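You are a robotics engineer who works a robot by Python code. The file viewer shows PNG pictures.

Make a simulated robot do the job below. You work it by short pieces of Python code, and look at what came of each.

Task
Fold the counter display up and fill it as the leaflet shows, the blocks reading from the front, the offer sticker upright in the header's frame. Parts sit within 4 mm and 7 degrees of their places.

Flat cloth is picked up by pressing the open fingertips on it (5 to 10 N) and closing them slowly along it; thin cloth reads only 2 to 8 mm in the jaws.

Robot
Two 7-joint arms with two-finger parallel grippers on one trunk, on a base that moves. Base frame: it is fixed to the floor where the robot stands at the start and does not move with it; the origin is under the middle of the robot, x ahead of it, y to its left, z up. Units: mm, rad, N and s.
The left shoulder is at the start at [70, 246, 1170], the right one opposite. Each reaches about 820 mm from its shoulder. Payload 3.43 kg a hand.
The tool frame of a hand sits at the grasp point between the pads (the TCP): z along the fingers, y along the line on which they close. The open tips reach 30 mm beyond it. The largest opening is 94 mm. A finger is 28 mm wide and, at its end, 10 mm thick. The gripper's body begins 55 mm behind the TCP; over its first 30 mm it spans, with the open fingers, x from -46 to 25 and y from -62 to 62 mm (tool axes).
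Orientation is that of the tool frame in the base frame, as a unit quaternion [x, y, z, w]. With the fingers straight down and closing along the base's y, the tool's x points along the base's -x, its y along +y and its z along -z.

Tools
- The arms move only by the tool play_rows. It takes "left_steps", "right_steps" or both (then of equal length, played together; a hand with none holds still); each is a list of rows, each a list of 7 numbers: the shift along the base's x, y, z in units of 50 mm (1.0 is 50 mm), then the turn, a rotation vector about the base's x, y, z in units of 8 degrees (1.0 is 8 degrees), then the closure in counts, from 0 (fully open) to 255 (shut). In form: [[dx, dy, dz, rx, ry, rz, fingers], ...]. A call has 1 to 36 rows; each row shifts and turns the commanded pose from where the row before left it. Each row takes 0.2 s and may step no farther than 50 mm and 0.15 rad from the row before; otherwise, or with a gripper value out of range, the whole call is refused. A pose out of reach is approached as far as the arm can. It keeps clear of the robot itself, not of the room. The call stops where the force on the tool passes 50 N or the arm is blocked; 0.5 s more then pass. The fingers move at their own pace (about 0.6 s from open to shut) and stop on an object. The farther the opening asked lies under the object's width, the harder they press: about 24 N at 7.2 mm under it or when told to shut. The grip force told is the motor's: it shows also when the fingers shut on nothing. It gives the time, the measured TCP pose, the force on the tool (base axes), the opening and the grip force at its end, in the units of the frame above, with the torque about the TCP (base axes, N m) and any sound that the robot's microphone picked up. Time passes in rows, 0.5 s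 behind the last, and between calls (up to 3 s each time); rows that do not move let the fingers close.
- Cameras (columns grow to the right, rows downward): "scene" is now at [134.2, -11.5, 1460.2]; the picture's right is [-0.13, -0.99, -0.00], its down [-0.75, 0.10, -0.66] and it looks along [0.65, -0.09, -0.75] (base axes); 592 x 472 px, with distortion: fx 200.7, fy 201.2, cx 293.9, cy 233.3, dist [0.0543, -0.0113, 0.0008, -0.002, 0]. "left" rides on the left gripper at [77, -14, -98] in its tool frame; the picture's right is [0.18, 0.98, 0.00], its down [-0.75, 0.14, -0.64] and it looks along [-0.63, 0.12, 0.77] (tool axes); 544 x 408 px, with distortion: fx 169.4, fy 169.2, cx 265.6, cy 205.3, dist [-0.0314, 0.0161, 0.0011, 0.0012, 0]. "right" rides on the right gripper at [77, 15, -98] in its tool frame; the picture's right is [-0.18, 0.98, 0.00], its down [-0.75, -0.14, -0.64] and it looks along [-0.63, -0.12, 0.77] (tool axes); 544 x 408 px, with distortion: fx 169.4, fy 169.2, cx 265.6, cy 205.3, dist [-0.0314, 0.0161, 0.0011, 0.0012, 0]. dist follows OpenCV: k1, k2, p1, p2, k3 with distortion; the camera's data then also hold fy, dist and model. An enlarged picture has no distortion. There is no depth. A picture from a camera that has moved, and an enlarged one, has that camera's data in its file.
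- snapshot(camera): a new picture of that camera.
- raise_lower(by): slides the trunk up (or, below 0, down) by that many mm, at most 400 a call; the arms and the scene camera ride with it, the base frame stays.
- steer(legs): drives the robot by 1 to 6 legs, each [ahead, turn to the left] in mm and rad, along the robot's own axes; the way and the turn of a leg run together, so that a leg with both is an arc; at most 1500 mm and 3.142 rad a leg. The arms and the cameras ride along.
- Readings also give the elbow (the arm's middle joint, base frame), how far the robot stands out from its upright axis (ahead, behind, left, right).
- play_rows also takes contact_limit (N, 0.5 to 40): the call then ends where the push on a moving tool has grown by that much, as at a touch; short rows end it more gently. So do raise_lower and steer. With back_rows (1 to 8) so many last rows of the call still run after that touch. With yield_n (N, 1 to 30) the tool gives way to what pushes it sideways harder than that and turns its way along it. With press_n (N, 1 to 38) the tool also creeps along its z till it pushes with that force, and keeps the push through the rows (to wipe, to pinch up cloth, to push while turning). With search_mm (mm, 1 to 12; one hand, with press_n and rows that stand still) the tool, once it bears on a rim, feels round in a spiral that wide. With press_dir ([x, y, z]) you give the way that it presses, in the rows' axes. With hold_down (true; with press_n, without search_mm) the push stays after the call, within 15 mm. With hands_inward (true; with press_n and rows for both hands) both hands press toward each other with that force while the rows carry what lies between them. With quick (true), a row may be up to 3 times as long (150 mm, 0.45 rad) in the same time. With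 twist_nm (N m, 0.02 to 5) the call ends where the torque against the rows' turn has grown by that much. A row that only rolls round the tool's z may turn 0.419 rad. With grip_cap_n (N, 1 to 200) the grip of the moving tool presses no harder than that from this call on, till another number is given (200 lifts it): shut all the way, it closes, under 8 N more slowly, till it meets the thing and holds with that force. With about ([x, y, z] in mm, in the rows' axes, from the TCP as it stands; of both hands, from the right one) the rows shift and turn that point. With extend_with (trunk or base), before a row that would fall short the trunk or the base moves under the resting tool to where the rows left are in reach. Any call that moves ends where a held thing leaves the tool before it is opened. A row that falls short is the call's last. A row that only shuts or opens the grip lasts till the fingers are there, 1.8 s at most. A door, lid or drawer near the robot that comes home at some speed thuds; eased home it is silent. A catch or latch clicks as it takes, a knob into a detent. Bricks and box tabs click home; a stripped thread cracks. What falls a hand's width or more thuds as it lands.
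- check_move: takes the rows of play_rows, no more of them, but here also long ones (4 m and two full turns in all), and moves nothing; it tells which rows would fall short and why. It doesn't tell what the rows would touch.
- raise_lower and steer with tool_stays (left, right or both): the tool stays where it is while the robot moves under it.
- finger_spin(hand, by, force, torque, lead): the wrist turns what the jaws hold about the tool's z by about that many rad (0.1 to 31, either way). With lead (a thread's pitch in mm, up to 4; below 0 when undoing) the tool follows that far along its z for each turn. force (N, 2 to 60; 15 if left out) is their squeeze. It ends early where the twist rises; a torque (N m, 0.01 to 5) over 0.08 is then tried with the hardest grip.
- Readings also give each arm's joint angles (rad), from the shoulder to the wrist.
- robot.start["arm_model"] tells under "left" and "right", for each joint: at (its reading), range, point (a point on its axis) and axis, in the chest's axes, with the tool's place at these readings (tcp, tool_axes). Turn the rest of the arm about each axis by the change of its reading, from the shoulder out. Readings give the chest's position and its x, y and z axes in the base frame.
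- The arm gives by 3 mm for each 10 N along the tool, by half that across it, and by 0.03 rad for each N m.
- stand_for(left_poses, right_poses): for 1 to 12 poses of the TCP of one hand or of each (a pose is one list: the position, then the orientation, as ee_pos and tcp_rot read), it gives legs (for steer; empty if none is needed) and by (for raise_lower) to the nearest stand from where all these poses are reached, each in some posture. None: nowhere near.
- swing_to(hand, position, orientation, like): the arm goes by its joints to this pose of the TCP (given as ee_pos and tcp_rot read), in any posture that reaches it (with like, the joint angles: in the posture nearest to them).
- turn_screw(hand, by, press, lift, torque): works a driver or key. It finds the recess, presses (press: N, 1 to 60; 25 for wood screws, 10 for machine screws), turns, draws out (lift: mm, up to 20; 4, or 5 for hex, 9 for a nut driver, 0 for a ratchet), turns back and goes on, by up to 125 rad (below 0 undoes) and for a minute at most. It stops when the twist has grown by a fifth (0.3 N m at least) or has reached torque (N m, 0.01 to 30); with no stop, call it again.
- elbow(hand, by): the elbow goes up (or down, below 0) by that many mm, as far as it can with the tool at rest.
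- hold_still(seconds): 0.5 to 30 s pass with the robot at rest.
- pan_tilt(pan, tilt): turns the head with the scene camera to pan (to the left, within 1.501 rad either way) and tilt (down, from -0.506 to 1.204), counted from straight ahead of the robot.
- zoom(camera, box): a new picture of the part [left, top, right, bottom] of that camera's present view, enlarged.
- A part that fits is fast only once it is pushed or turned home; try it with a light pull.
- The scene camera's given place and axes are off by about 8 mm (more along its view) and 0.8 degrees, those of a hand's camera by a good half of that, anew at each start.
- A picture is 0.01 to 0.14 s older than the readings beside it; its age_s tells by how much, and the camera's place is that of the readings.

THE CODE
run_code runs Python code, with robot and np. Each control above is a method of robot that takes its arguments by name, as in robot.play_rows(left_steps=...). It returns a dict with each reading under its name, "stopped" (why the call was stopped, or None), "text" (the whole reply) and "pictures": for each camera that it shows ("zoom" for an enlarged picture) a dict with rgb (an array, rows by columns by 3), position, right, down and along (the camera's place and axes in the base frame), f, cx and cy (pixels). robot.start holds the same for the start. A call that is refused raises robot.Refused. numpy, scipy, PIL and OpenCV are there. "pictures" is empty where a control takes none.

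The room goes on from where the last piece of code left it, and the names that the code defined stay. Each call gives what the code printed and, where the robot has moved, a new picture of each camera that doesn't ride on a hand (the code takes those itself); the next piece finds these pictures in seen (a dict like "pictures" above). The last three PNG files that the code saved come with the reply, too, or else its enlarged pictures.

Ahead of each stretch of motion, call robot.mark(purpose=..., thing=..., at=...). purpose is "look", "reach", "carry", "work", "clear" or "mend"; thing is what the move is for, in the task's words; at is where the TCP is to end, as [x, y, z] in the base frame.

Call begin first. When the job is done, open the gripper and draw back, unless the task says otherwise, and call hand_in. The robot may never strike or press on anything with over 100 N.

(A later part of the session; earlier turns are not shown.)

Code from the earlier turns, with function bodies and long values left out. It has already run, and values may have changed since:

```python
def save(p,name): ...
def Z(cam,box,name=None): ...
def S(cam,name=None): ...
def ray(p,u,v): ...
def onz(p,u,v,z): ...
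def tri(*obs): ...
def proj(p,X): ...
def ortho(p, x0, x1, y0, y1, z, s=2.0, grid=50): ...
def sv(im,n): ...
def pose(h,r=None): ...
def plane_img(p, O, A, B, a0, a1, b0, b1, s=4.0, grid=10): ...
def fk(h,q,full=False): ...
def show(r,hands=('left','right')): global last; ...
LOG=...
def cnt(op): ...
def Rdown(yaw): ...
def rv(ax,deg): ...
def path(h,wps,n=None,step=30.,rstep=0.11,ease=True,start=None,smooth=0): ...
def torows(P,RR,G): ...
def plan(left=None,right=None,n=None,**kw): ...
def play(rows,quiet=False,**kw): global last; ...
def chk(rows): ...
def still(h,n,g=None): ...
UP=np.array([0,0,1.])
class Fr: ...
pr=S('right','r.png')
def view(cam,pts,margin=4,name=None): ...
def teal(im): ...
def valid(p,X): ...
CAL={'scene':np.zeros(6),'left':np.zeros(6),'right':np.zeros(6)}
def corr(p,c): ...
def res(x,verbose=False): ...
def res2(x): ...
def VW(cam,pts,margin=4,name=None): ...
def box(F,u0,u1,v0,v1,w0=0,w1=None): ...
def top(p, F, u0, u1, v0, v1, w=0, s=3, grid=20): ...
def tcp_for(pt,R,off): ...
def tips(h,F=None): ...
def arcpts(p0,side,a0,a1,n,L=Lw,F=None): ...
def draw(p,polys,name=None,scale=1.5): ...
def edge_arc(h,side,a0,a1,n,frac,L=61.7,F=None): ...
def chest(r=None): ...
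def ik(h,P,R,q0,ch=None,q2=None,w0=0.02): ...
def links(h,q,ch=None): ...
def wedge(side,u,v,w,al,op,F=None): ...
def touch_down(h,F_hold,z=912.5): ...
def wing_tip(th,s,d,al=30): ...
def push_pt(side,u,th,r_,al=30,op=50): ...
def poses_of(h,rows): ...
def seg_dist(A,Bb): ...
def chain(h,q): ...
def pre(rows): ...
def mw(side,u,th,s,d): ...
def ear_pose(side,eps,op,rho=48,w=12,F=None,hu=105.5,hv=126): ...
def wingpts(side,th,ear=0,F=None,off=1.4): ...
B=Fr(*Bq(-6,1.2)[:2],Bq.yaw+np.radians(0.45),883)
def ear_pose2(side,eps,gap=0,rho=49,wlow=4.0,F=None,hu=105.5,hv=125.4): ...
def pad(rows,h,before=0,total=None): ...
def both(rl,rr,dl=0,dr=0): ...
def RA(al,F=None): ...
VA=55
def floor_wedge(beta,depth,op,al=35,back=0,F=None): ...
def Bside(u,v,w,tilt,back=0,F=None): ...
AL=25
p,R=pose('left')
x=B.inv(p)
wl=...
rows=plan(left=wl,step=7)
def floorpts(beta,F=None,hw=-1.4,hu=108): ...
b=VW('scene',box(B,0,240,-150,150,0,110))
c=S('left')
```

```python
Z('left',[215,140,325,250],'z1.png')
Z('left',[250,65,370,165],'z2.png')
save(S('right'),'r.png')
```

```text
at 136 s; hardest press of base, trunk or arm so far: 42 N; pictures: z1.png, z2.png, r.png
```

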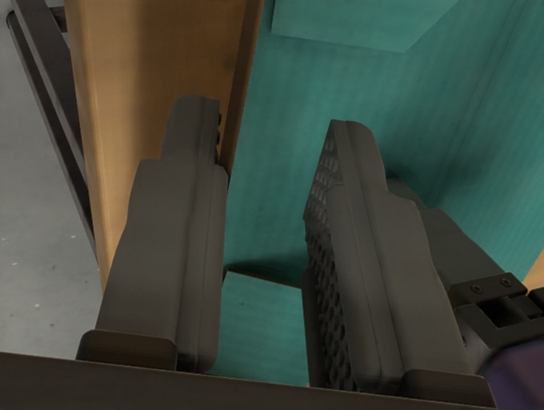

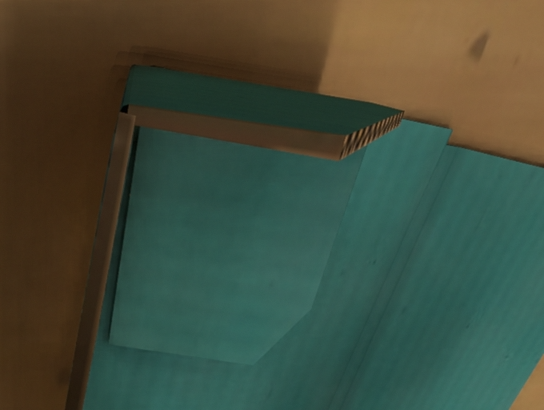

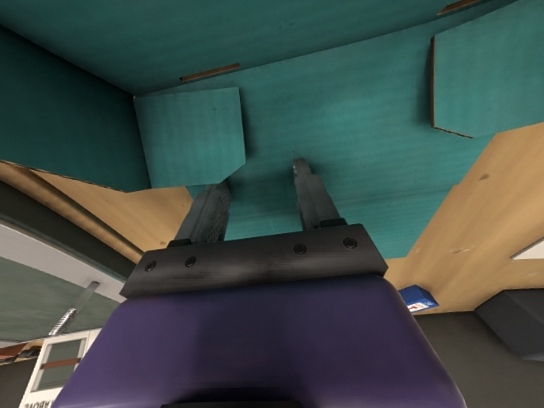

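```python
wl=[floor_wedge(63.5,25,15,AL),floor_wedge(65,25,7,AL),floor_wedge(65,25,4,AL)]
rows=plan(left=wl,n=4,ease=False); rows['left_steps']+=[[0,0,0,0,0,0,rows['left_steps'][-1][6]],[0,0,0,0,0,0,255],[0,0,0,0,0,0,255]]
r=play(rows); tips('left')
b=VW('scene',box(B,0,240,-150,150,0,110)); draw(b,[floorpts(t) for t in(65,)],'o2.png')
Z('left',[215,140,325,250],'z1.png');
```

```text
t 137.9 stopped: None
left [ 525.  -139.3  983.4] F [0.2 1.8 0.3] T [0.0, -0.18, -0.02] open 1.9 g 23.7 q [2.26, 0.53, 0.95, 2.35, -1.46, -1.18, 0.42]
right [ 650.2 -252.   913.3] F [ 1.4 -3.5 19. ] T [-0.02, 0.08, -0.08] open 60.2 g 0.1 q [2.06, 0.18, 0.76, 1.58, -0.68, -1.1, 1.44]
  >> left joints allow a turn about the tool's z of: [3.316, -2.618]
  >> hardest press of base, trunk or arm so far: 42 N
  >> stops so far: 2, the hardest at 81 N
 finger 1 [[75.3, 69.8, 73.6], [75.2, 41.8, 73.6], [84.3, 69.7, 77.9], [84.3, 41.7, 77.9]]
 finger -1 [[73.5, 69.8, 72.8], [73.5, 41.8, 72.8], [64.5, 69.8, 68.6], [64.4, 41.8, 68.6]]
at 138 s; hardest press of base, trunk or arm so far: 42 N; pictures: scene, o2.png, z1.png
```

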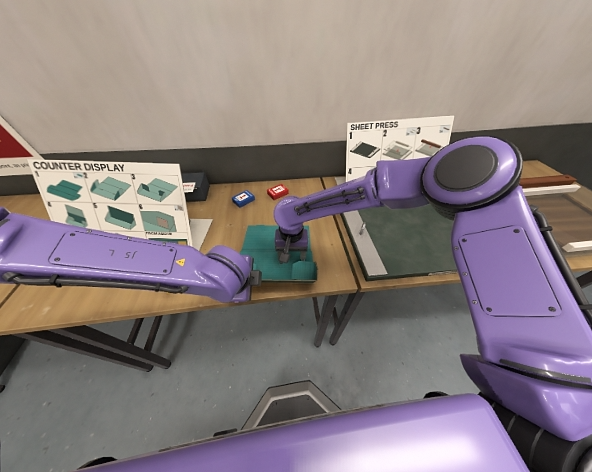

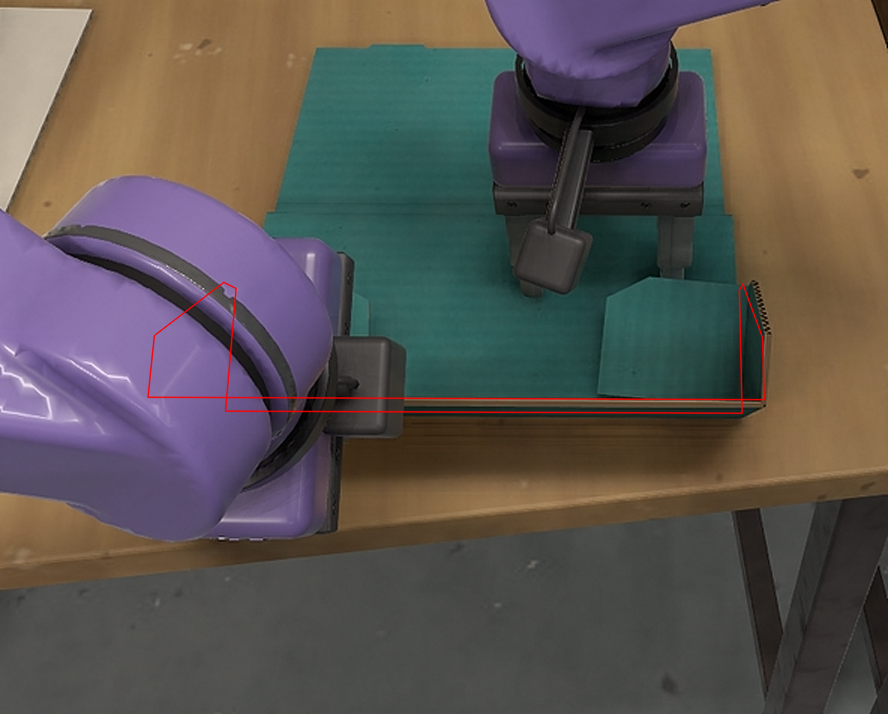

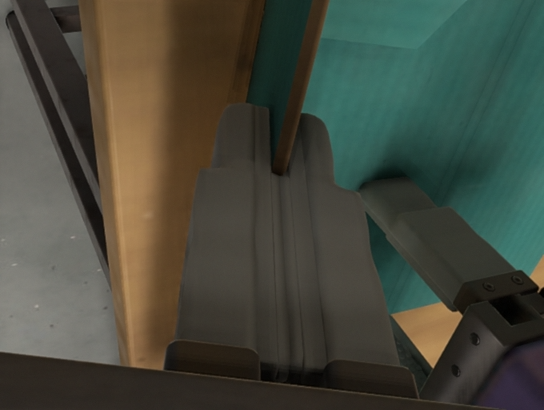

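```python
sc=corr(Z('scene',[335,195,415,285],'z1.png'),CAL['scene'])
rr2=corr(pr if False else LOG['r2'][1],CAL['right'])
save(corr(Z('right',[0,150,200,380]),CAL['right']),'z2.png'); rz=corr(Z('right',[0,150,200,380]),CAL['right'])
```

```text
at 138 s; hardest press of base, trunk or arm so far: 42 N; pictures: z1.png, z2.png
```

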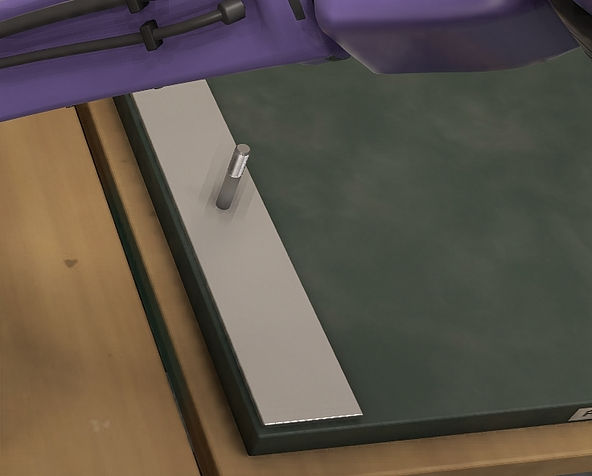

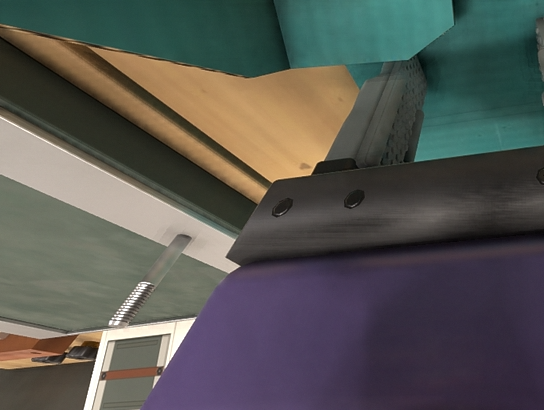

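```python
for nm,a_,b_ in(('pin top',(243,149),(117,321)),('pin base',(223,205),(183,238))):
    X,e=tri((sc,*a_),(rz,*b_)); print(nm,B.inv(X),e)
def boxpts(x0,x1,y0,y1,z0,z1,st=3.):
    g=[np.linspace(a_,b_,max(2,int(np.ceil((b_-a_)/st))+1)) for a_,b_ in((x0,x1),(y0,y1),(z0,z1))]
    P=np.stack(np.meshgrid(*g,indexing='ij'),-1).reshape(-1,3)
    m=(np.isclose(P[:,0],x0)|np.isclose(P[:,0],x1)|np.isclose(P[:,1],y0)|np.isclose(P[:,1],y1)|np.isclose(P[:,2],z0)|np.isclose(P[:,2],z1)); return P[m]
def grip_pts(op=0,h='right'):
    f=[];o=op/2
    for s_ in(1,-1):
        f+=[boxpts(-14,14,*sorted((s_*o,s_*(o+10.5))),4,30,2),boxpts(-14,14,*sorted((s_*o,s_*(o+15))),-55,4,3)]
    yc=15 if h=='right' else -14
    body=[boxpts(-46,25,-56,56,-62,-55,6),boxpts(-42,25,-52,52,-105,-62,7),boxpts(-42,42,-42,42,-240,-105,10),boxpts(60,100,yc-20,yc+20,-125,-85,6),boxpts(30,70,yc/2-10,yc/2+10,-135,-105,6)]
    return np.vstack(f),np.vstack(body)
FP,BP=grip_pts()
def toB(F,P): d=P-F.O; return np.stack([d@F.U,d@F.V,d[:,2]],1)
def hdr(psi):
    a=np.radians(psi); return np.array([227.5+6.7*np.cos(a/2),-1.4+6.7*np.sin(a/2)]),np.array([np.cos(a),np.sin(a)]),np.array([np.sin(a),-np.cos(a)])
def Bpush(psi,tilt,vtip,d,back=0,gap=0,F=None):
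    F=F or B; H,D,N=hdr(psi); c=H+d*D
    P,R,g=Bside(c[0],vtip,c[1],tilt,back,F); X=toB(F,P+R.apply(FP)); m=np.abs(X[:,1])<=119.5
    dn=((X[m][:,[0,2]]-H)@N).min(); sh=(1.4+gap-dn)*N
    return (P+sh[0]*F.U+sh[1]*UP,R,255.)
def clear(w,psi,F=None):
    F=F or B; H,D,N=hdr(psi); P,R=w[:2]; X=toB(F,P+R.apply(np.vstack([FP,BP]))); Xb=X[len(FP):]
    def dbox(Y,lo,hi): return np.linalg.norm(np.maximum(0,np.maximum(np.array(lo)-Y,Y-np.array(hi))),axis=1).min()
    Yb=np.stack([(Xb[:,[0,2]]-H)@D,Xb[:,1],(Xb[:,[0,2]]-H)@N],1)
    wall=np.array([(108+s_,-126-s_*0.1,w_) for w_ in np.arange(0,108,4.) for s_ in np.arange(0,min(62,27+(108-w_)*34/85),4.)])
    from scipy.spatial import cKDTree
    return dict(table=X[:,2].min()+3,hdr=dbox(Yb,[0,-119.5,-1.4],[120,119.5,1.4]),floor=dbox(X,[106.6,-126,0],[109.4,126,107]),wall=cKDTree(wall).query(X)[0].min(),press=dbox(X,[100,-600,-3],[480,-265,25]),pin=dbox(X,[275,-312,0],[300,-295,70]))
SW=[(14,45,-101,92,0),(25,45,-101,92,0),(35,45,-100,92,0),(45,45,-99,92,0),(55,45,-97,92,0),(65,45,-93,92,0),(75,44,-88,92,0),(85,41,-82,91,0),(95,36,-77,90,0),(105,30,-72,88,2),(115,24,-68,87,4),(125,18,-64,86,6),(135,13,-62,85,8),(145,9,-60,84,10),(155,6,-58,83,11),(165,4,-57,82,12),(173,3,-56,82,12),(180,3,-56,82,12)]
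for s_ in SW:
    w=Bpush(*s_); print(s_,B.inv(w[0]).round(0),{k:int(v) for k,v in clear(w,s_[0]).items()})
```

```text
pin top [ 285.24 -301.3    77.93] [0.9, 0.9]
pin base [ 284.6  -300.46   26.15] [0.3, 0.3]
(14, 45, -101, 92, 0) [ 334. -122.    1.] {'table': -24, 'hdr': 36, 'floor': 128, 'wall': 88, 'press': 34, 'pin': 31}
(25, 45, -101, 92, 0) [ 336. -122.   21.] {'table': -4, 'hdr': 35, 'floor': 130, 'wall': 96, 'press': 46, 'pin': 45}
(35, 45, -100, 92, 0) [ 333. -121.   40.] {'table': 14, 'hdr': 34, 'floor': 128, 'wall': 101, 'press': 60, 'pin': 59}
(45, 45, -99, 92, 0) [ 327. -120.   59.] {'table': 33, 'hdr': 35, 'floor': 127, 'wall': 102, 'press': 72, 'pin': 68}
(55, 45, -97, 92, 0) [ 317. -118.   77.] {'table': 50, 'hdr': 37, 'floor': 122, 'wall': 99, 'press': 84, 'pin': 79}
(65, 45, -93, 92, 0) [ 302. -114.   93.] {'table': 67, 'hdr': 37, 'floor': 114, 'wall': 94, 'press': 98, 'pin': 92}
(75, 44, -88, 92, 0) [ 284. -109.  106.] {'table': 79, 'hdr': 38, 'floor': 104, 'wall': 87, 'press': 112, 'pin': 106}
(85, 41, -82, 91, 0) [ 261. -102.  115.] {'table': 88, 'hdr': 37, 'floor': 92, 'wall': 82, 'press': 126, 'pin': 123}
(95, 36, -77, 90, 0) [240. -95. 119.] {'table': 91, 'hdr': 37, 'floor': 86, 'wall': 83, 'press': 140, 'pin': 135}
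(105, 30, -72, 88, 2) [225. -87. 119.] {'table': 90, 'hdr': 38, 'floor': 88, 'wall': 78, 'press': 151, 'pin': 147}
(115, 24, -68, 87, 4) [210. -80. 117.] {'table': 87, 'hdr': 44, 'floor': 84, 'wall': 68, 'press': 160, 'pin': 159}
(125, 18, -64, 86, 6) [196. -73. 111.] {'table': 81, 'hdr': 51, 'floor': 69, 'wall': 60, 'press': 168, 'pin': 170}
(135, 13, -62, 85, 8) [182. -69. 102.] {'table': 71, 'hdr': 60, 'floor': 54, 'wall': 50, 'press': 170, 'pin': 177}
(145, 9, -60, 84, 10) [171. -65.  90.] {'table': 59, 'hdr': 68, 'floor': 42, 'wall': 39, 'press': 169, 'pin': 182}
(155, 6, -58, 83, 11) [162. -61.  75.] {'table': 44, 'hdr': 75, 'floor': 32, 'wall': 26, 'press': 167, 'pin': 187}
(165, 4, -57, 82, 12) [156. -59.  59.] {'table': 28, 'hdr': 80, 'floor': 26, 'wall': 15, 'press': 163, 'pin': 189}
(173, 3, -56, 82, 12) [153. -58.  48.] {'table': 17, 'hdr': 79, 'floor': 23, 'wall': 12, 'press': 161, 'pin': 191}
(180, 3, -56, 82, 12) [152. -58.  39.] {'table': 9, 'hdr': 74, 'floor': 22, 'wall': 12, 'press': 158, 'pin': 190}
at 138 s; hardest press of base, trunk or arm so far: 42 N; pictures: none, as the robot has not moved
```

```python
def rot_about(pose_,c,Rm,lift=0): return (c+Rm.apply(pose_[0]-c)+lift*UP,Rm*pose_[1])
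PA=pose('left'); Hb=B(108,0,-1.4)
wl=[rot_about(PA,Hb,rv(B.V,a_)) for a_ in np.linspace(3,24.5,8)]
rl=plan(left=wl,step=8,rstep=0.045)
pr_,Rr_=pose('right')
hov=Bside(335,-138,12,48)
wr=[(pr_+[0,0,18]+6*B.U,None),(B(235,-70,75),rv(B.U,8)*Rdown(B.yaw),cnt(30)),(B(305,-135,72),rv(B.U,32)*Rdown(B.yaw),255),(hov[0]+[0,0,14],hov[1]),(hov[0]+[0,0,5.5],hov[1])]
rr=plan(right=wr,step=20,rstep=0.1,smooth=1)
rows=both(rl,rr,dl=4); pre(rows)
print([min(clear(w,0)['pin'],clear(w,0)['press']).round() for w in poses_of('right',rows)], clear(hov,0))
```

```text
left qend [ 2.1   0.46  1.05  1.88 -0.77 -1.42 -0.09] q2min 0.46 err 0.0 elbow [ 400.  129. 1292.]
right qend [ 1.54  0.69  1.24  1.08 -0.21 -1.15  0.4 ] q2min 0.19 err 0.0 elbow [ 497. -626. 1150.]
min arm-arm axis distance 147 rows 16
CHECK: every row is in reach
[np.float64(168.0), np.float64(171.0), np.float64(169.0), np.float64(164.0), np.float64(155.0), np.float64(140.0), np.float64(124.0), np.float64(108.0), np.float64(93.0), np.float64(77.0), np.float64(57.0), np.float64(37.0), np.float64(25.0), np.float64(24.0), np.float64(24.0), np.float64(24.0)] {'table': np.float64(7.196979332487331), 'hdr': np.float64(106.77898275595061), 'floor': np.float64(146.01696192775148), 'wall': np.float64(119.1705259054207), 'press': np.float64(22.269630191822838), 'pin': np.float64(19.98701692705416)}
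at 138 s; hardest press of base, trunk or arm so far: 42 N; pictures: scene
```

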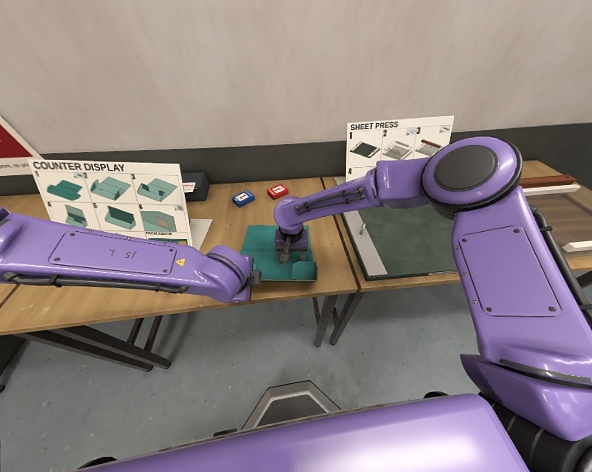

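```python
robot.mark(purpose="work",thing="fold floor and back wall square",at=wl[-1][0].tolist())
r=play(rows); tips('left'); tips('right')
b=VW('scene',box(B,90,360,-150,150,0,110)); draw(b,[floorpts(t) for t in(85,90)]+[box(B,108,227.5,-126,126)[[0,1,3,2]],box(B,234,350,-119.5,119.5)[[0,1,3,2]]],'o2.png')
c=VW('left',box(B,100,240,50,135,0,108)); draw(c,[floorpts(t)[:5] for t in(85,90)],'o1.png');
save(S('right'),'r.png')
```

```text
t 141.5 stopped: None
left [ 572.6 -141.3  995.3] F [-0.6  1.2  4.8] T [0.03, -0.07, -0.02] open 1.9 g 23.5 q [2.13, 0.45, 1.03, 1.88, -0.75, -1.4, -0.11]
right [ 793.5 -361.3  911.2] F [-1.   0.   0.2] T [-0.01, 0.0, -0.02] open 0.2 g 17.3 q [1.54, 0.69, 1.2, 1.08, -0.19, -1.14, 0.38]
  >> left joints allow a turn about the tool's z of: [3.665, -4.014]
  >> right joints allow a turn about the tool's z of: [2.967, -3.665]
  >> hardest press of base, trunk or arm so far: 42 N
  >> stops so far: 2, the hardest at 81 N
 finger 1 [[110.6, 68.6, 82.3], [110.5, 40.6, 82.3], [120.6, 68.6, 82.4], [120.5, 40.6, 82.4]]
 finger -1 [[108.7, 68.6, 82.3], [108.6, 40.6, 82.3], [98.7, 68.7, 82.2], [98.6, 40.7, 82.2]]
 finger 1 [[320.0, -139.1, 8.0], [348.0, -138.9, 8.0], [319.9, -132.4, 15.4], [347.9, -132.1, 15.4]]
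 finger -1 [[320.0, -139.3, 7.9], [348.0, -139.0, 7.9], [320.1, -146.0, 0.5], [348.1, -145.8, 0.5]]
at 142 s; hardest press of base, trunk or arm so far: 42 N; pictures: scene, o2.png, o1.png, r.png
```

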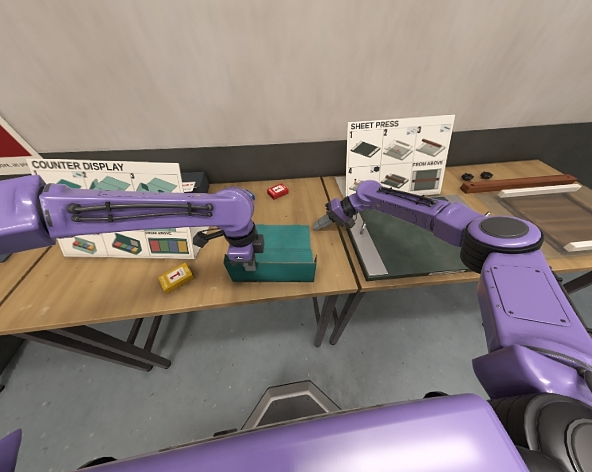

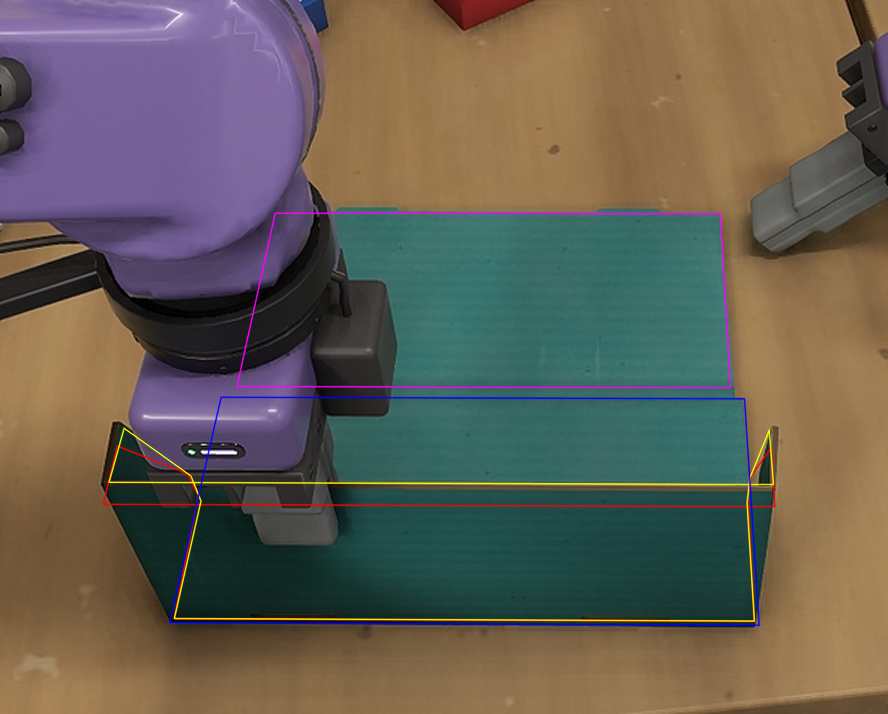

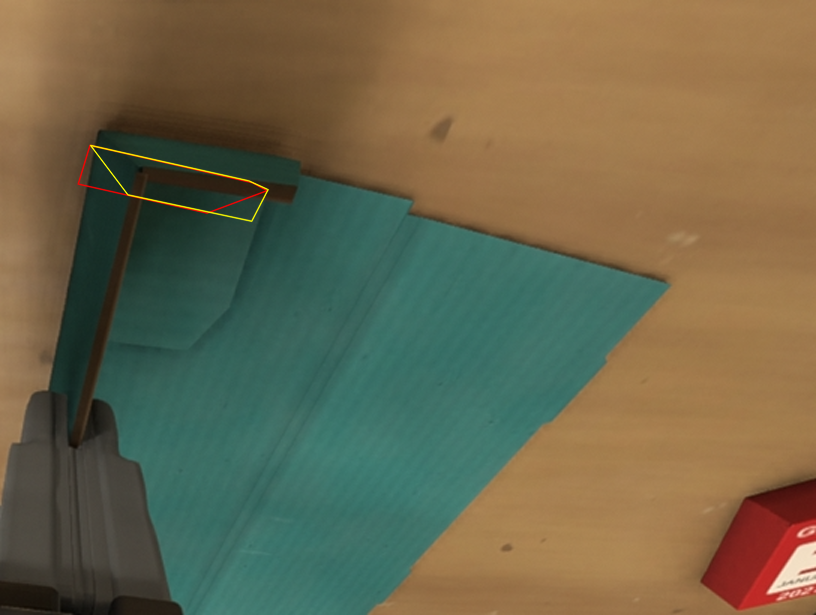

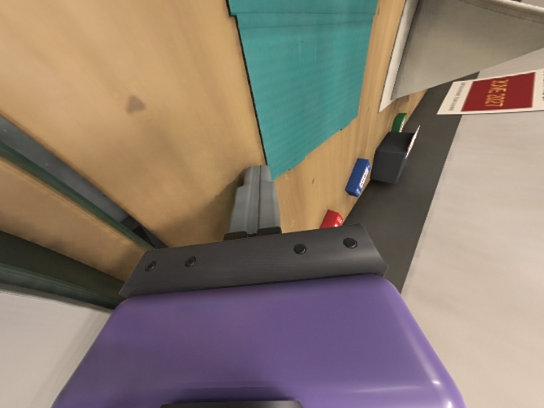

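```python
LOG['r4']=('right',Z('right',[365,100,435,195],'z1.png'))
PA0=pose('left'); Le=B(108,127,-2.8)
wl=[rot_about(PA0,Le,rv(B.U,-a_),lift=min(2.5,a_)+0.8) for a_ in np.linspace(2,13,6)]
rows=plan(left=wl,step=6,rstep=0.04); pre(rows)
robot.mark(purpose="work",thing="lift the header's edge off the table",at=wl[-1][0].tolist())
r=play(rows)
save(S('right'),'r.png')
Rr=rv(B.U,-13); rolled=lambda P:Le+Rr.apply(P-Le)+3.3*UP
b=VW('scene',box(B,90,360,-150,150,0,130)); draw(b,[rolled(floorpts(89.5)),rolled(box(B,108,227.5,-126,126)[[0,1,3,2]]),rolled(box(B,234,350,-119.5,119.5)[[0,1,3,2]])],'o2.png');
```

```text
left qend [ 2.09  0.7   1.08  1.95 -0.74 -1.32 -0.29] q2min 0.46 err 0.0 elbow [ 368.  185. 1273.]
min arm-arm axis distance 344 rows 8
CHECK: every row is in reach
t 144.2 stopped: None
left [ 572.3 -113.6 1009.9] F [0.5 0.2 1.3] T [0.07, -0.12, -0.02] open 1.9 g 24.0 q [2.08, 0.7, 1.08, 1.95, -0.75, -1.33, -0.28]
right [ 794.  -361.4  910.8] F [0.4 0.8 0.7] T [0.0, 0.01, 0.01] open 0.2 g 17.3 q [1.54, 0.68, 1.2, 1.08, -0.19, -1.13, 0.37]
  >> left joints allow a turn about the tool's z of: [3.665, -4.538]
  >> hardest press of base, trunk or arm so far: 42 N
  >> stops so far: 2, the hardest at 81 N
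at 144 s; hardest press of base, trunk or arm so far: 42 N; pictures: scene, z1.png, r.png, o2.png
```

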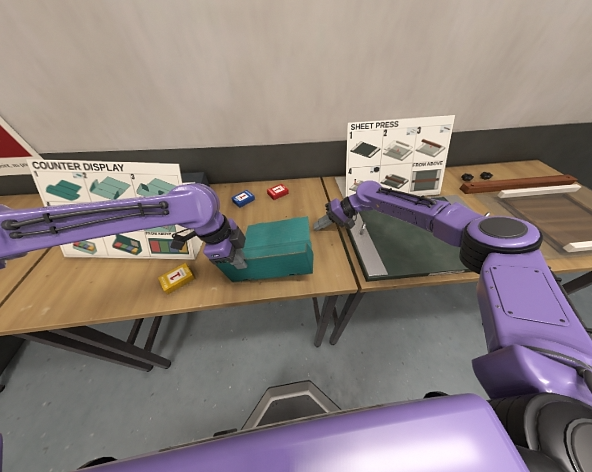

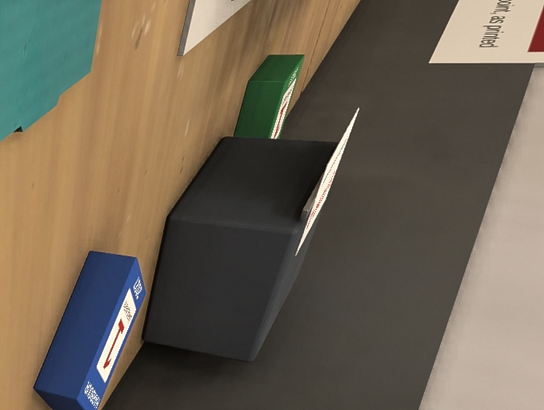

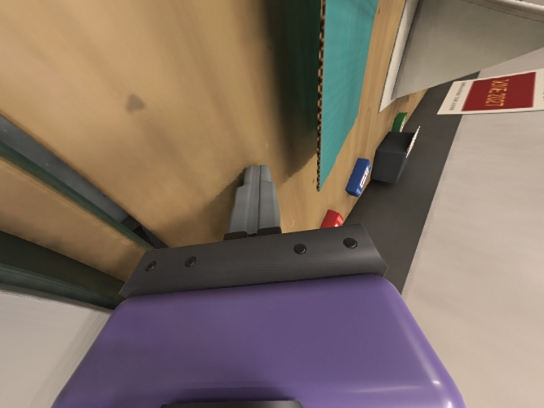

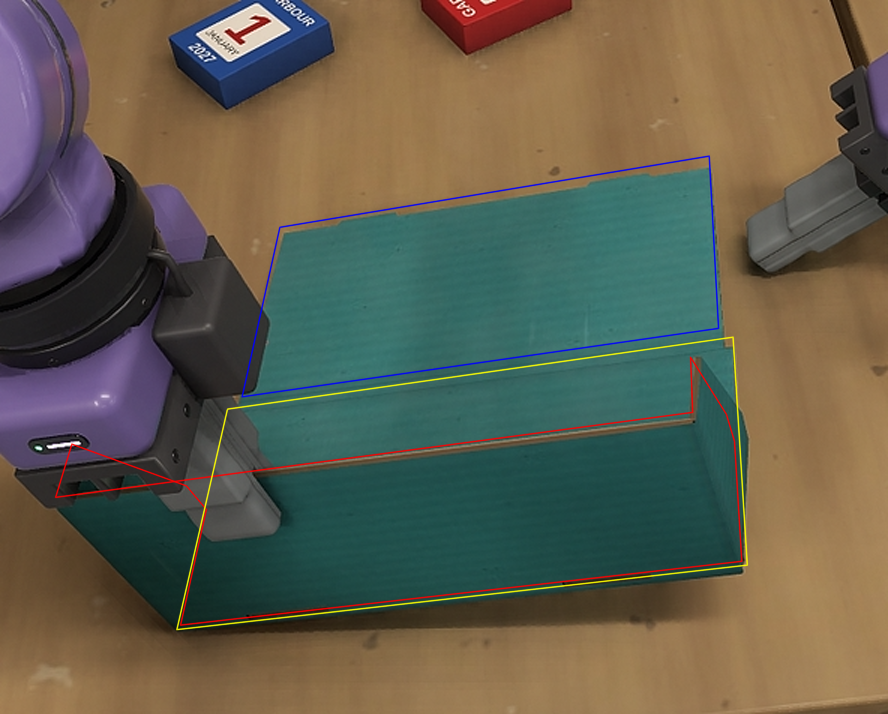

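```python
robot.mark(purpose="reach",thing="header",at=Bside(334,-101,9.5,48)[0].tolist())
r=play(plan(right=[Bside(334,-101,9.5,48)],step=12),quiet=True); tips('right')
save(S('right'),'r.png')
rl=plan(left=[rot_about(PA0,Le,rv(B.U,-a_),lift=min(2.5,a_)*1.3) for a_ in np.linspace(11,0,6)],step=6,rstep=0.04)
rr=plan(right=[Bpush(*s_) for s_ in SW[2:5]],n=len(rl['left_steps']))
rows=both(rl,rr); pre(rows)
robot.mark(purpose="work",thing="fold the header over",at=Bpush(*SW[-1])[0].tolist())
r=play(rows); tips('right')
def hdrpts(psi,F=None):
    F=F or B; H,D,N=hdr(psi); return np.array([F((H+d*D)[0],v,(H+d*D)[1]) for d,v in((0,119.5),(116,119.5),(116,-119.5),(0,-119.5))])
b=VW('scene',box(B,90,330,-150,150,0,130)); draw(b,[floorpts(90),box(B,108,227.5,-126,126)[[0,1,3,2]],hdrpts(55)],'o2.png')
c=VW('left',box(B,100,320,50,135,0,108)); draw(c,[floorpts(90)[:5],box(B,108,227.5,-126,126)[[0,1,3,2]],hdrpts(55)],'o1.png');
```

```text
finger 1 [[319.1, -101.3, 9.8], [347.1, -101.3, 9.7], [319.1, -94.6, 17.2], [347.1, -94.6, 17.2]]
 finger -1 [[319.1, -101.4, 9.6], [347.1, -101.4, 9.6], [319.1, -108.1, 2.2], [347.1, -108.1, 2.2]]
left qend [ 2.13  0.46  1.04  1.89 -0.75 -1.41 -0.1 ] q2min 0.46 err 0.0 elbow [ 399.  126. 1295.]
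right qend [ 1.7   0.68  1.15  1.25 -0.29 -1.05  0.57] q2min 0.62 err 0.0 elbow [ 501. -625. 1183.]
min arm-arm axis distance 283 rows 8
CHECK: every row is in reach
t 147.7 stopped: None
left [ 573.1 -139.5  996. ] F [-0.8  3.3  2.4] T [-0.29, -0.43, 0.43] open 2.6 g 23.6 q [2.14, 0.47, 1.03, 1.9, -0.76, -1.39, -0.1]
right [ 777.9 -319.1  958.2] F [ 1.1 -3.3 -2.7] T [0.06, -0.01, 0.02] open 0.2 g 16.8 q [1.7, 0.68, 1.14, 1.25, -0.27, -1.05, 0.55]
  >> left joints allow a turn about the tool's z of: [3.665, -4.014]
  >> right joints allow a turn about the tool's z of: [2.967, -4.014]
  >> hardest press of base, trunk or arm so far: 42 N
  >> stops so far: 2, the hardest at 81 N
 finger 1 [[303.8, -97.8, 54.3], [331.8, -97.8, 54.2], [303.8, -90.8, 61.4], [331.8, -90.8, 61.4]]
 finger -1 [[303.8, -98.0, 54.1], [331.8, -97.9, 54.1], [303.8, -105.0, 47.0], [331.8, -104.9, 47.0]]
at 148 s; hardest press of base, trunk or arm so far: 42 N; pictures: scene, r.png, o2.png, o1.png
```

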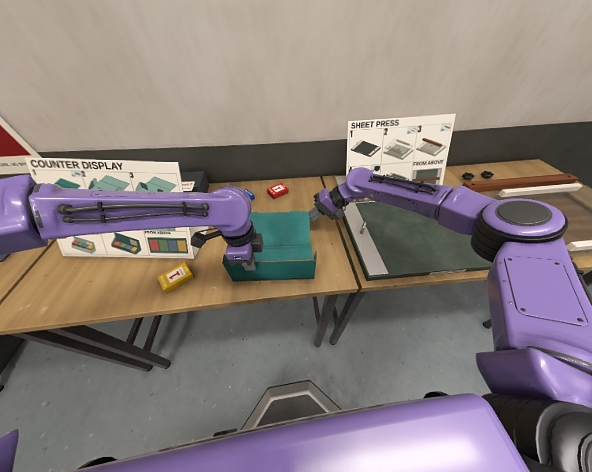

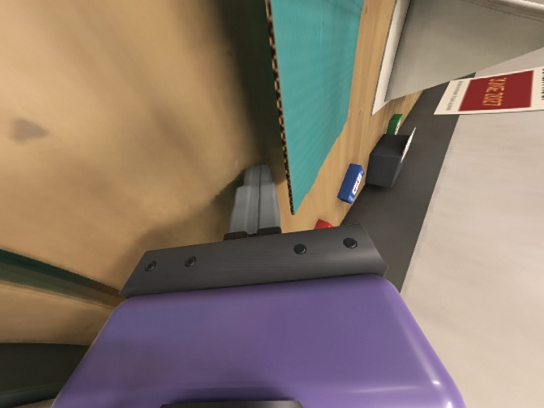

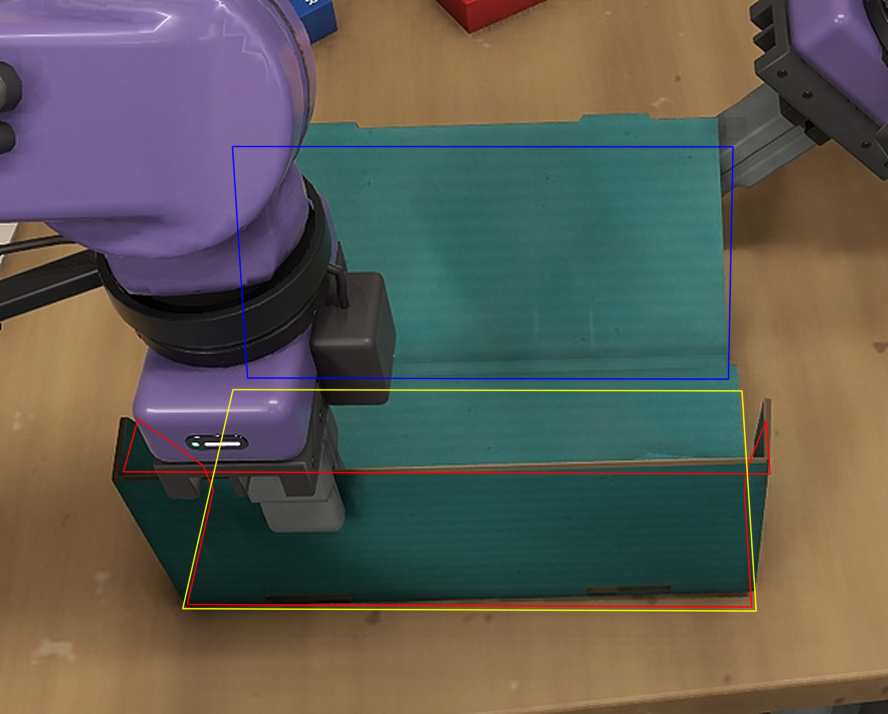

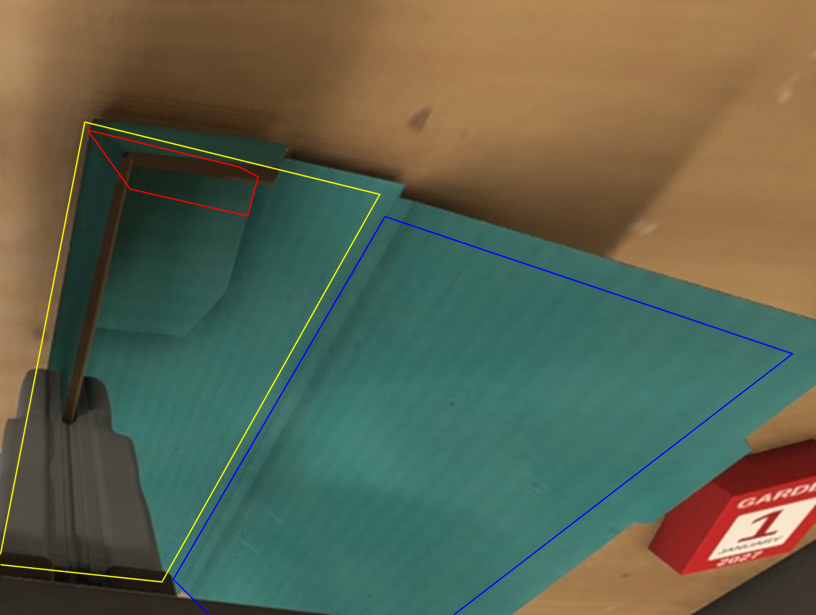

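```python
def Bpush(psi,tilt,vtip,d,back=0,gap=0,F=None):
    F=F or B; H,D,N=hdr(psi); c=H+d*D
    P,R,g=Bside(c[0],vtip,c[1],tilt,back,F); X=toB(F,P+R.apply(FP)); Y=X[:,[0,2]]-H; m=(np.abs(X[:,1])<=119.5)&(Y@D<=116)
    dn=(Y[m]@N).min(); sh=(1.4+gap-dn)*N
    return (P+sh[0]*F.U+sh[1]*UP,R,255.)
SW2=[(65,42,-93,92,0),(75,37,-85,92,3),(85,29,-73,93,7),(95,20,-60,94,9),(105,12,-50,94,10),(115,7,-47,92,10),(125,4,-48,90,10),(135,3,-51,88,10),(145,3,-53,86,11),(155,3,-55,84,11),(165,3,-56,82,12),(173,3,-56,82,12),(180,3,-56,82,12)]
for s_ in SW2:
    w=Bpush(*s_); print(s_,B.inv(w[0]).round(0),{k:int(v) for k,v in clear(w,s_[0]).items()})
rows=plan(right=[Bpush(*s_) for s_ in SW2[:7]],step=9,rstep=0.06); pre(rows)
r=play(rows,contact_limit=8); tips('right')
b=VW('scene',box(B,90,300,-150,150,0,130)); draw(b,[floorpts(90),box(B,108,227.5,-126,126)[[0,1,3,2]],hdrpts(125)],'o2.png')
c=VW('left',box(B,100,260,50,135,0,108)); draw(c,[floorpts(90)[:5],box(B,108,227.5,-126,126)[[0,1,3,2]],hdrpts(125)],'o1.png');
```

```text
(65, 42, -93, 92, 0) [ 297. -113.   96.] {'table': 69, 'hdr': 39, 'floor': 111, 'wall': 91, 'press': 104, 'pin': 100}
(75, 37, -85, 92, 3) [ 278. -103.  110.] {'table': 82, 'hdr': 38, 'floor': 107, 'wall': 93, 'press': 125, 'pin': 122}
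(85, 29, -73, 93, 7) [259. -88. 120.] {'table': 90, 'hdr': 39, 'floor': 113, 'wall': 105, 'press': 150, 'pin': 147}
(95, 20, -60, 94, 9) [244. -70. 126.] {'table': 95, 'hdr': 44, 'floor': 115, 'wall': 100, 'press': 176, 'pin': 173}
(105, 12, -50, 94, 10) [227. -56. 127.] {'table': 97, 'hdr': 53, 'floor': 98, 'wall': 95, 'press': 197, 'pin': 195}
(115, 7, -47, 92, 10) [210. -51. 123.] {'table': 92, 'hdr': 61, 'floor': 81, 'wall': 86, 'press': 204, 'pin': 204}
(125, 4, -48, 90, 10) [194. -50. 115.] {'table': 84, 'hdr': 67, 'floor': 65, 'wall': 77, 'press': 203, 'pin': 206}
(135, 3, -51, 88, 10) [180. -53. 104.] {'table': 74, 'hdr': 70, 'floor': 51, 'wall': 64, 'press': 196, 'pin': 203}
(145, 3, -53, 86, 11) [169. -55.  90.] {'table': 60, 'hdr': 74, 'floor': 40, 'wall': 48, 'press': 185, 'pin': 198}
(155, 3, -55, 84, 11) [161. -57.  75.] {'table': 45, 'hdr': 77, 'floor': 31, 'wall': 31, 'press': 175, 'pin': 194}
(165, 3, -56, 82, 12) [156. -58.  58.] {'table': 28, 'hdr': 81, 'floor': 26, 'wall': 17, 'press': 166, 'pin': 191}
(173, 3, -56, 82, 12) [153. -58.  48.] {'table': 17, 'hdr': 79, 'floor': 23, 'wall': 12, 'press': 161, 'pin': 191}
(180, 3, -56, 82, 12) [152. -58.  39.] {'table': 9, 'hdr': 74, 'floor': 22, 'wall': 12, 'press': 158, 'pin': 190}
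right qend [ 2.13  0.24  0.86  1.45 -0.3  -1.43  1.35] q2min 0.24 err 0.0 elbow [ 497. -512. 1299.]
min arm-arm axis distance 121 rows 21
CHECK: every row is in reach
t 155.0 stopped: None
left [ 571.1 -140.2  995. ] F [-0.7 -0.5  0.4] T [0.27, 0.07, -0.13] open 2.2 g 24.1 q [2.14, 0.45, 1.03, 1.88, -0.74, -1.41, -0.12]
right [ 655.4 -247.1  998.2] F [1.3 0.2 0.8] T [-0.01, -0.04, -0.02] open 0.2 g 16.8 q [2.13, 0.25, 0.86, 1.46, -0.31, -1.43, 1.37]
  >> right joints allow a turn about the tool's z of: [2.269, -5.411]
  >> hardest press of base, trunk or arm so far: 42 N
  >> stops so far: 2, the hardest at 81 N
 finger 1 [[175.2, -47.3, 88.1], [202.7, -47.5, 83.3], [175.4, -37.3, 88.8], [203.0, -37.6, 84.0]]
 finger -1 [[175.2, -47.5, 88.1], [202.7, -47.7, 83.3], [174.9, -57.4, 87.4], [202.5, -57.7, 82.6]]
at 155 s; hardest press of base, trunk or arm so far: 42 N; pictures: scene, o2.png, o1.png
```

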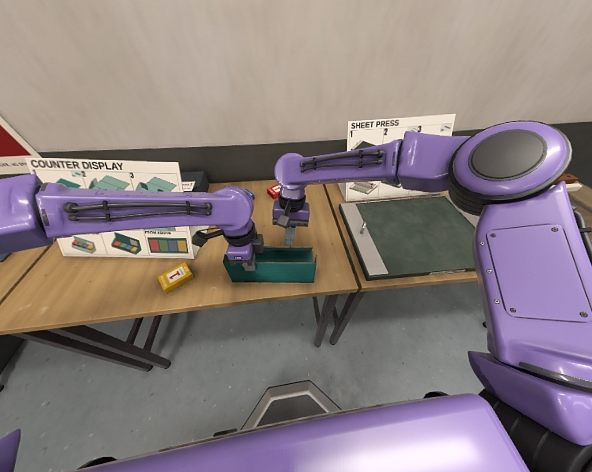

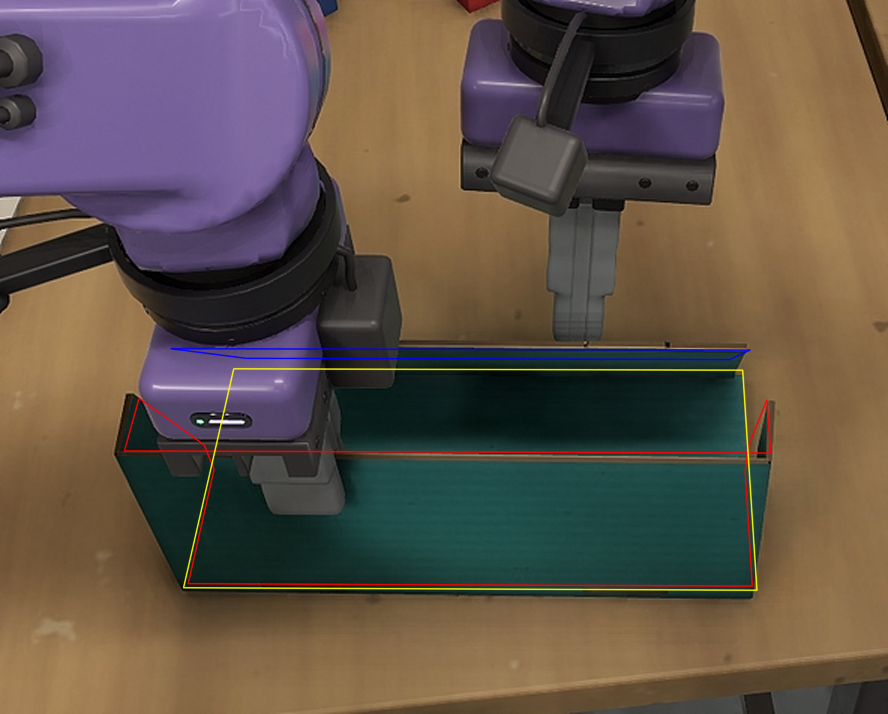

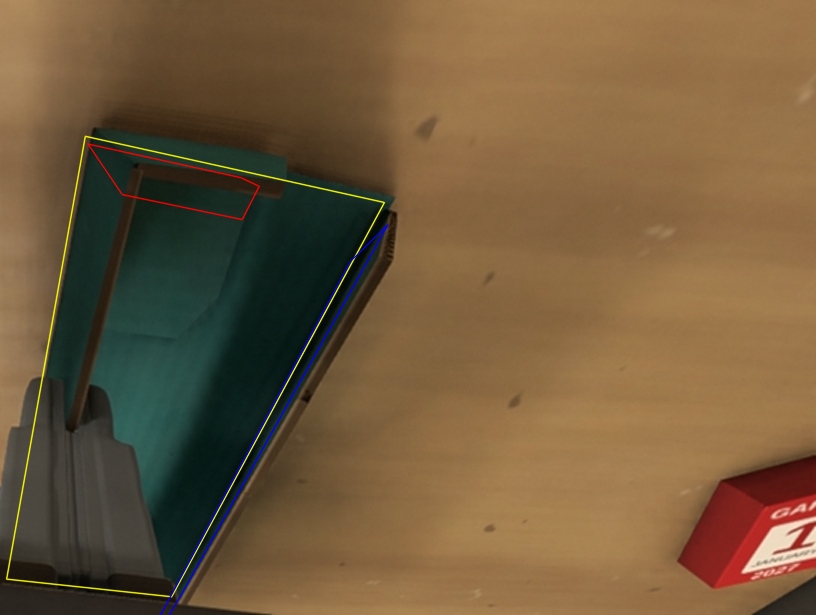

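```python
rows=plan(right=[Bpush(*s_) for s_ in SW2[7:11]]+[Bpush(168,3,-56,82,12)],step=8,rstep=0.06); pre(rows)
r=play(rows,contact_limit=8); tips('right')
c=VW('left',box(B,100,240,50,135,0,40)); draw(c,[hdrpts(168)],'o1.png')
d=VW('right',box(B,100,160,-135,20,0,60)); draw(d,[floorpts(90),hdrpts(168)],'o3.png')
b=VW('scene',box(B,100,240,-150,0,0,110)); draw(b,[hdrpts(168)],'o2.png');
```

```text
right qend [ 2.07  0.26  0.82  1.6  -0.42 -1.26  1.37] q2min 0.25 err 0.0 elbow [ 504. -518. 1283.]
min arm-arm axis distance 115 rows 12
CHECK: every row is in reach
t 158.8 stopped: stopped in row 12 (right hand): the force on the tool changed by as much as was asked; the commanded pose now lies on the row's line, as far along as the tool got
left [ 571.3 -140.3  994.9] F [-1.4  0.   0.1] T [0.08, -0.08, -0.13] open 2.2 g 24.1 q [2.14, 0.46, 1.03, 1.89, -0.75, -1.4, -0.11]
right [ 616.8 -253.3  943.2] F [1.9 0.4 1.6] T [0.01, -0.04, 0.0] open 0.2 g 17.6 q [2.09, 0.27, 0.82, 1.6, -0.41, -1.28, 1.37]
  >> right joints allow a turn about the tool's z of: [2.269, -5.411]
  >> hardest press of base, trunk or arm so far: 42 N
  >> stops so far: 2, the hardest at 81 N
  >> stopped in row 12 (right hand): the force on the tool changed by as much as was asked; the commanded pose now lies on the row's line, as far along as the tool got
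 finger 1 [[135.6, -54.9, 33.8], [163.0, -54.8, 28.0], [135.6, -44.9, 34.4], [163.0, -44.8, 28.5]]
 finger -1 [[135.6, -55.1, 33.8], [163.0, -55.0, 28.0], [135.5, -65.1, 33.3], [162.9, -65.0, 27.5]]
at 159 s; hardest press of base, trunk or arm so far: 42 N; pictures: scene, o1.png, o3.png, o2.png
```

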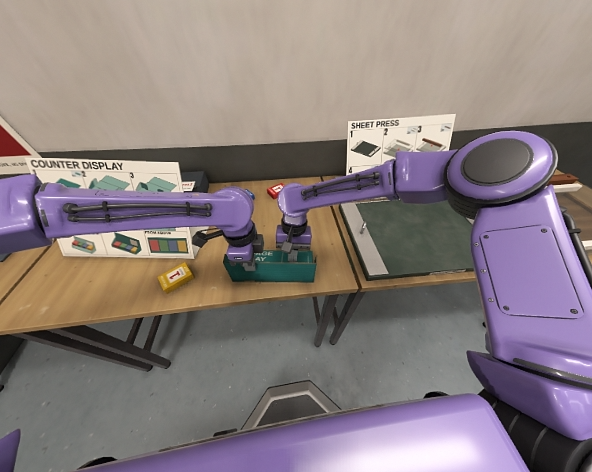

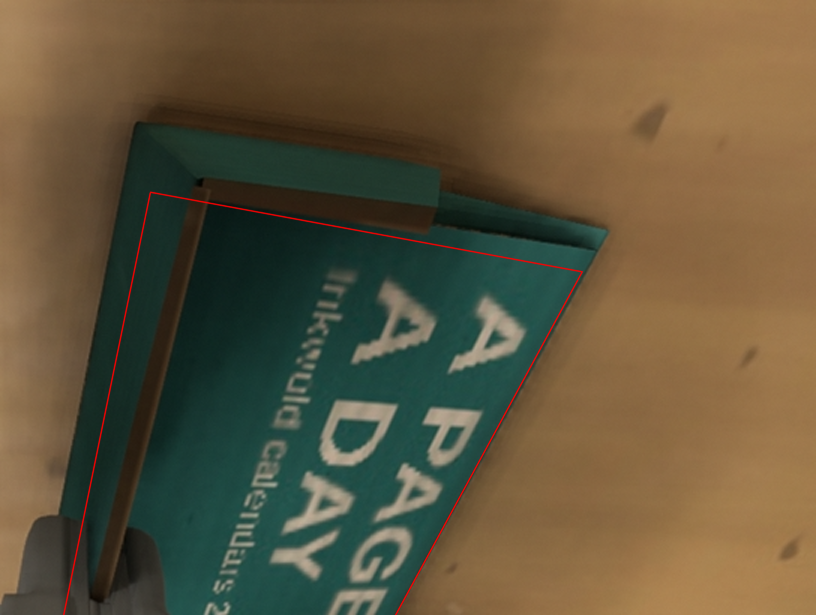

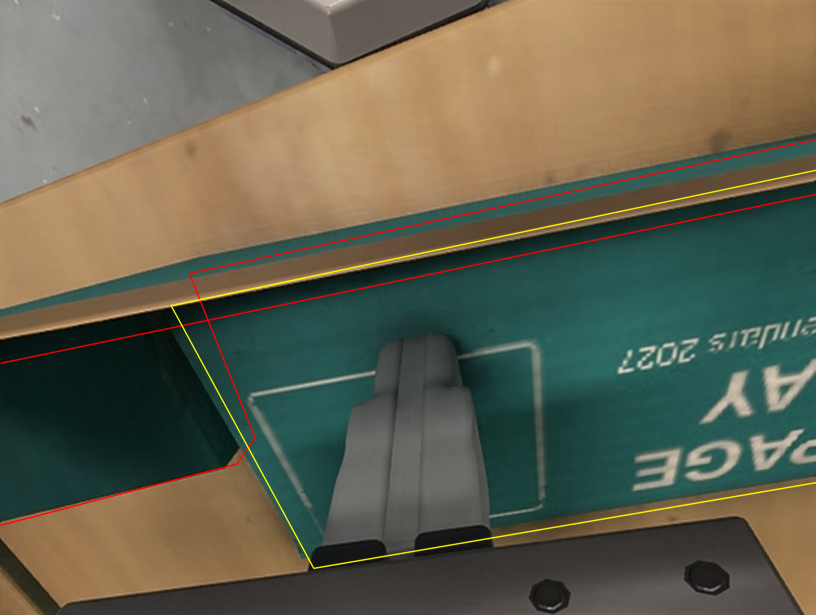

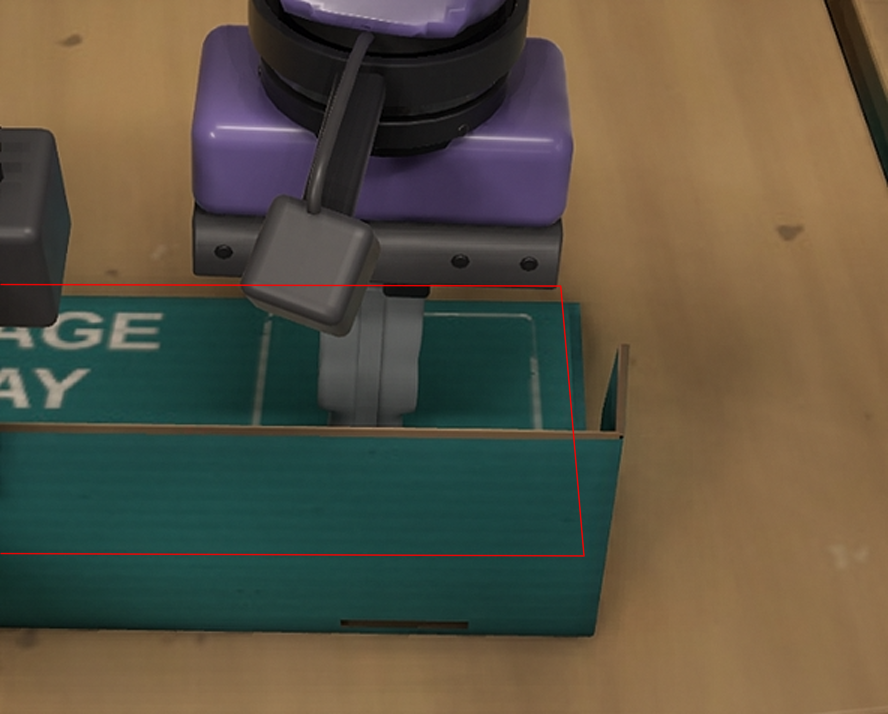

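```python
c1=VW('left',box(B,205,240,105,135,-3,15),name='z1.png')
d1=VW('right',box(B,195,240,-135,-95,-3,15),name='z2.png')
b1=VW('scene',box(B,200,240,-135,-95,-3,15),name='z3.png')
print(B.inv(c1['position']),B.inv(d1['position']))
```

```text
[ 91.83 137.2  213.67] [ 99.12 -43.76 178.76]
at 159 s; hardest press of base, trunk or arm so far: 42 N; pictures: z1.png, z2.png, z3.png
```

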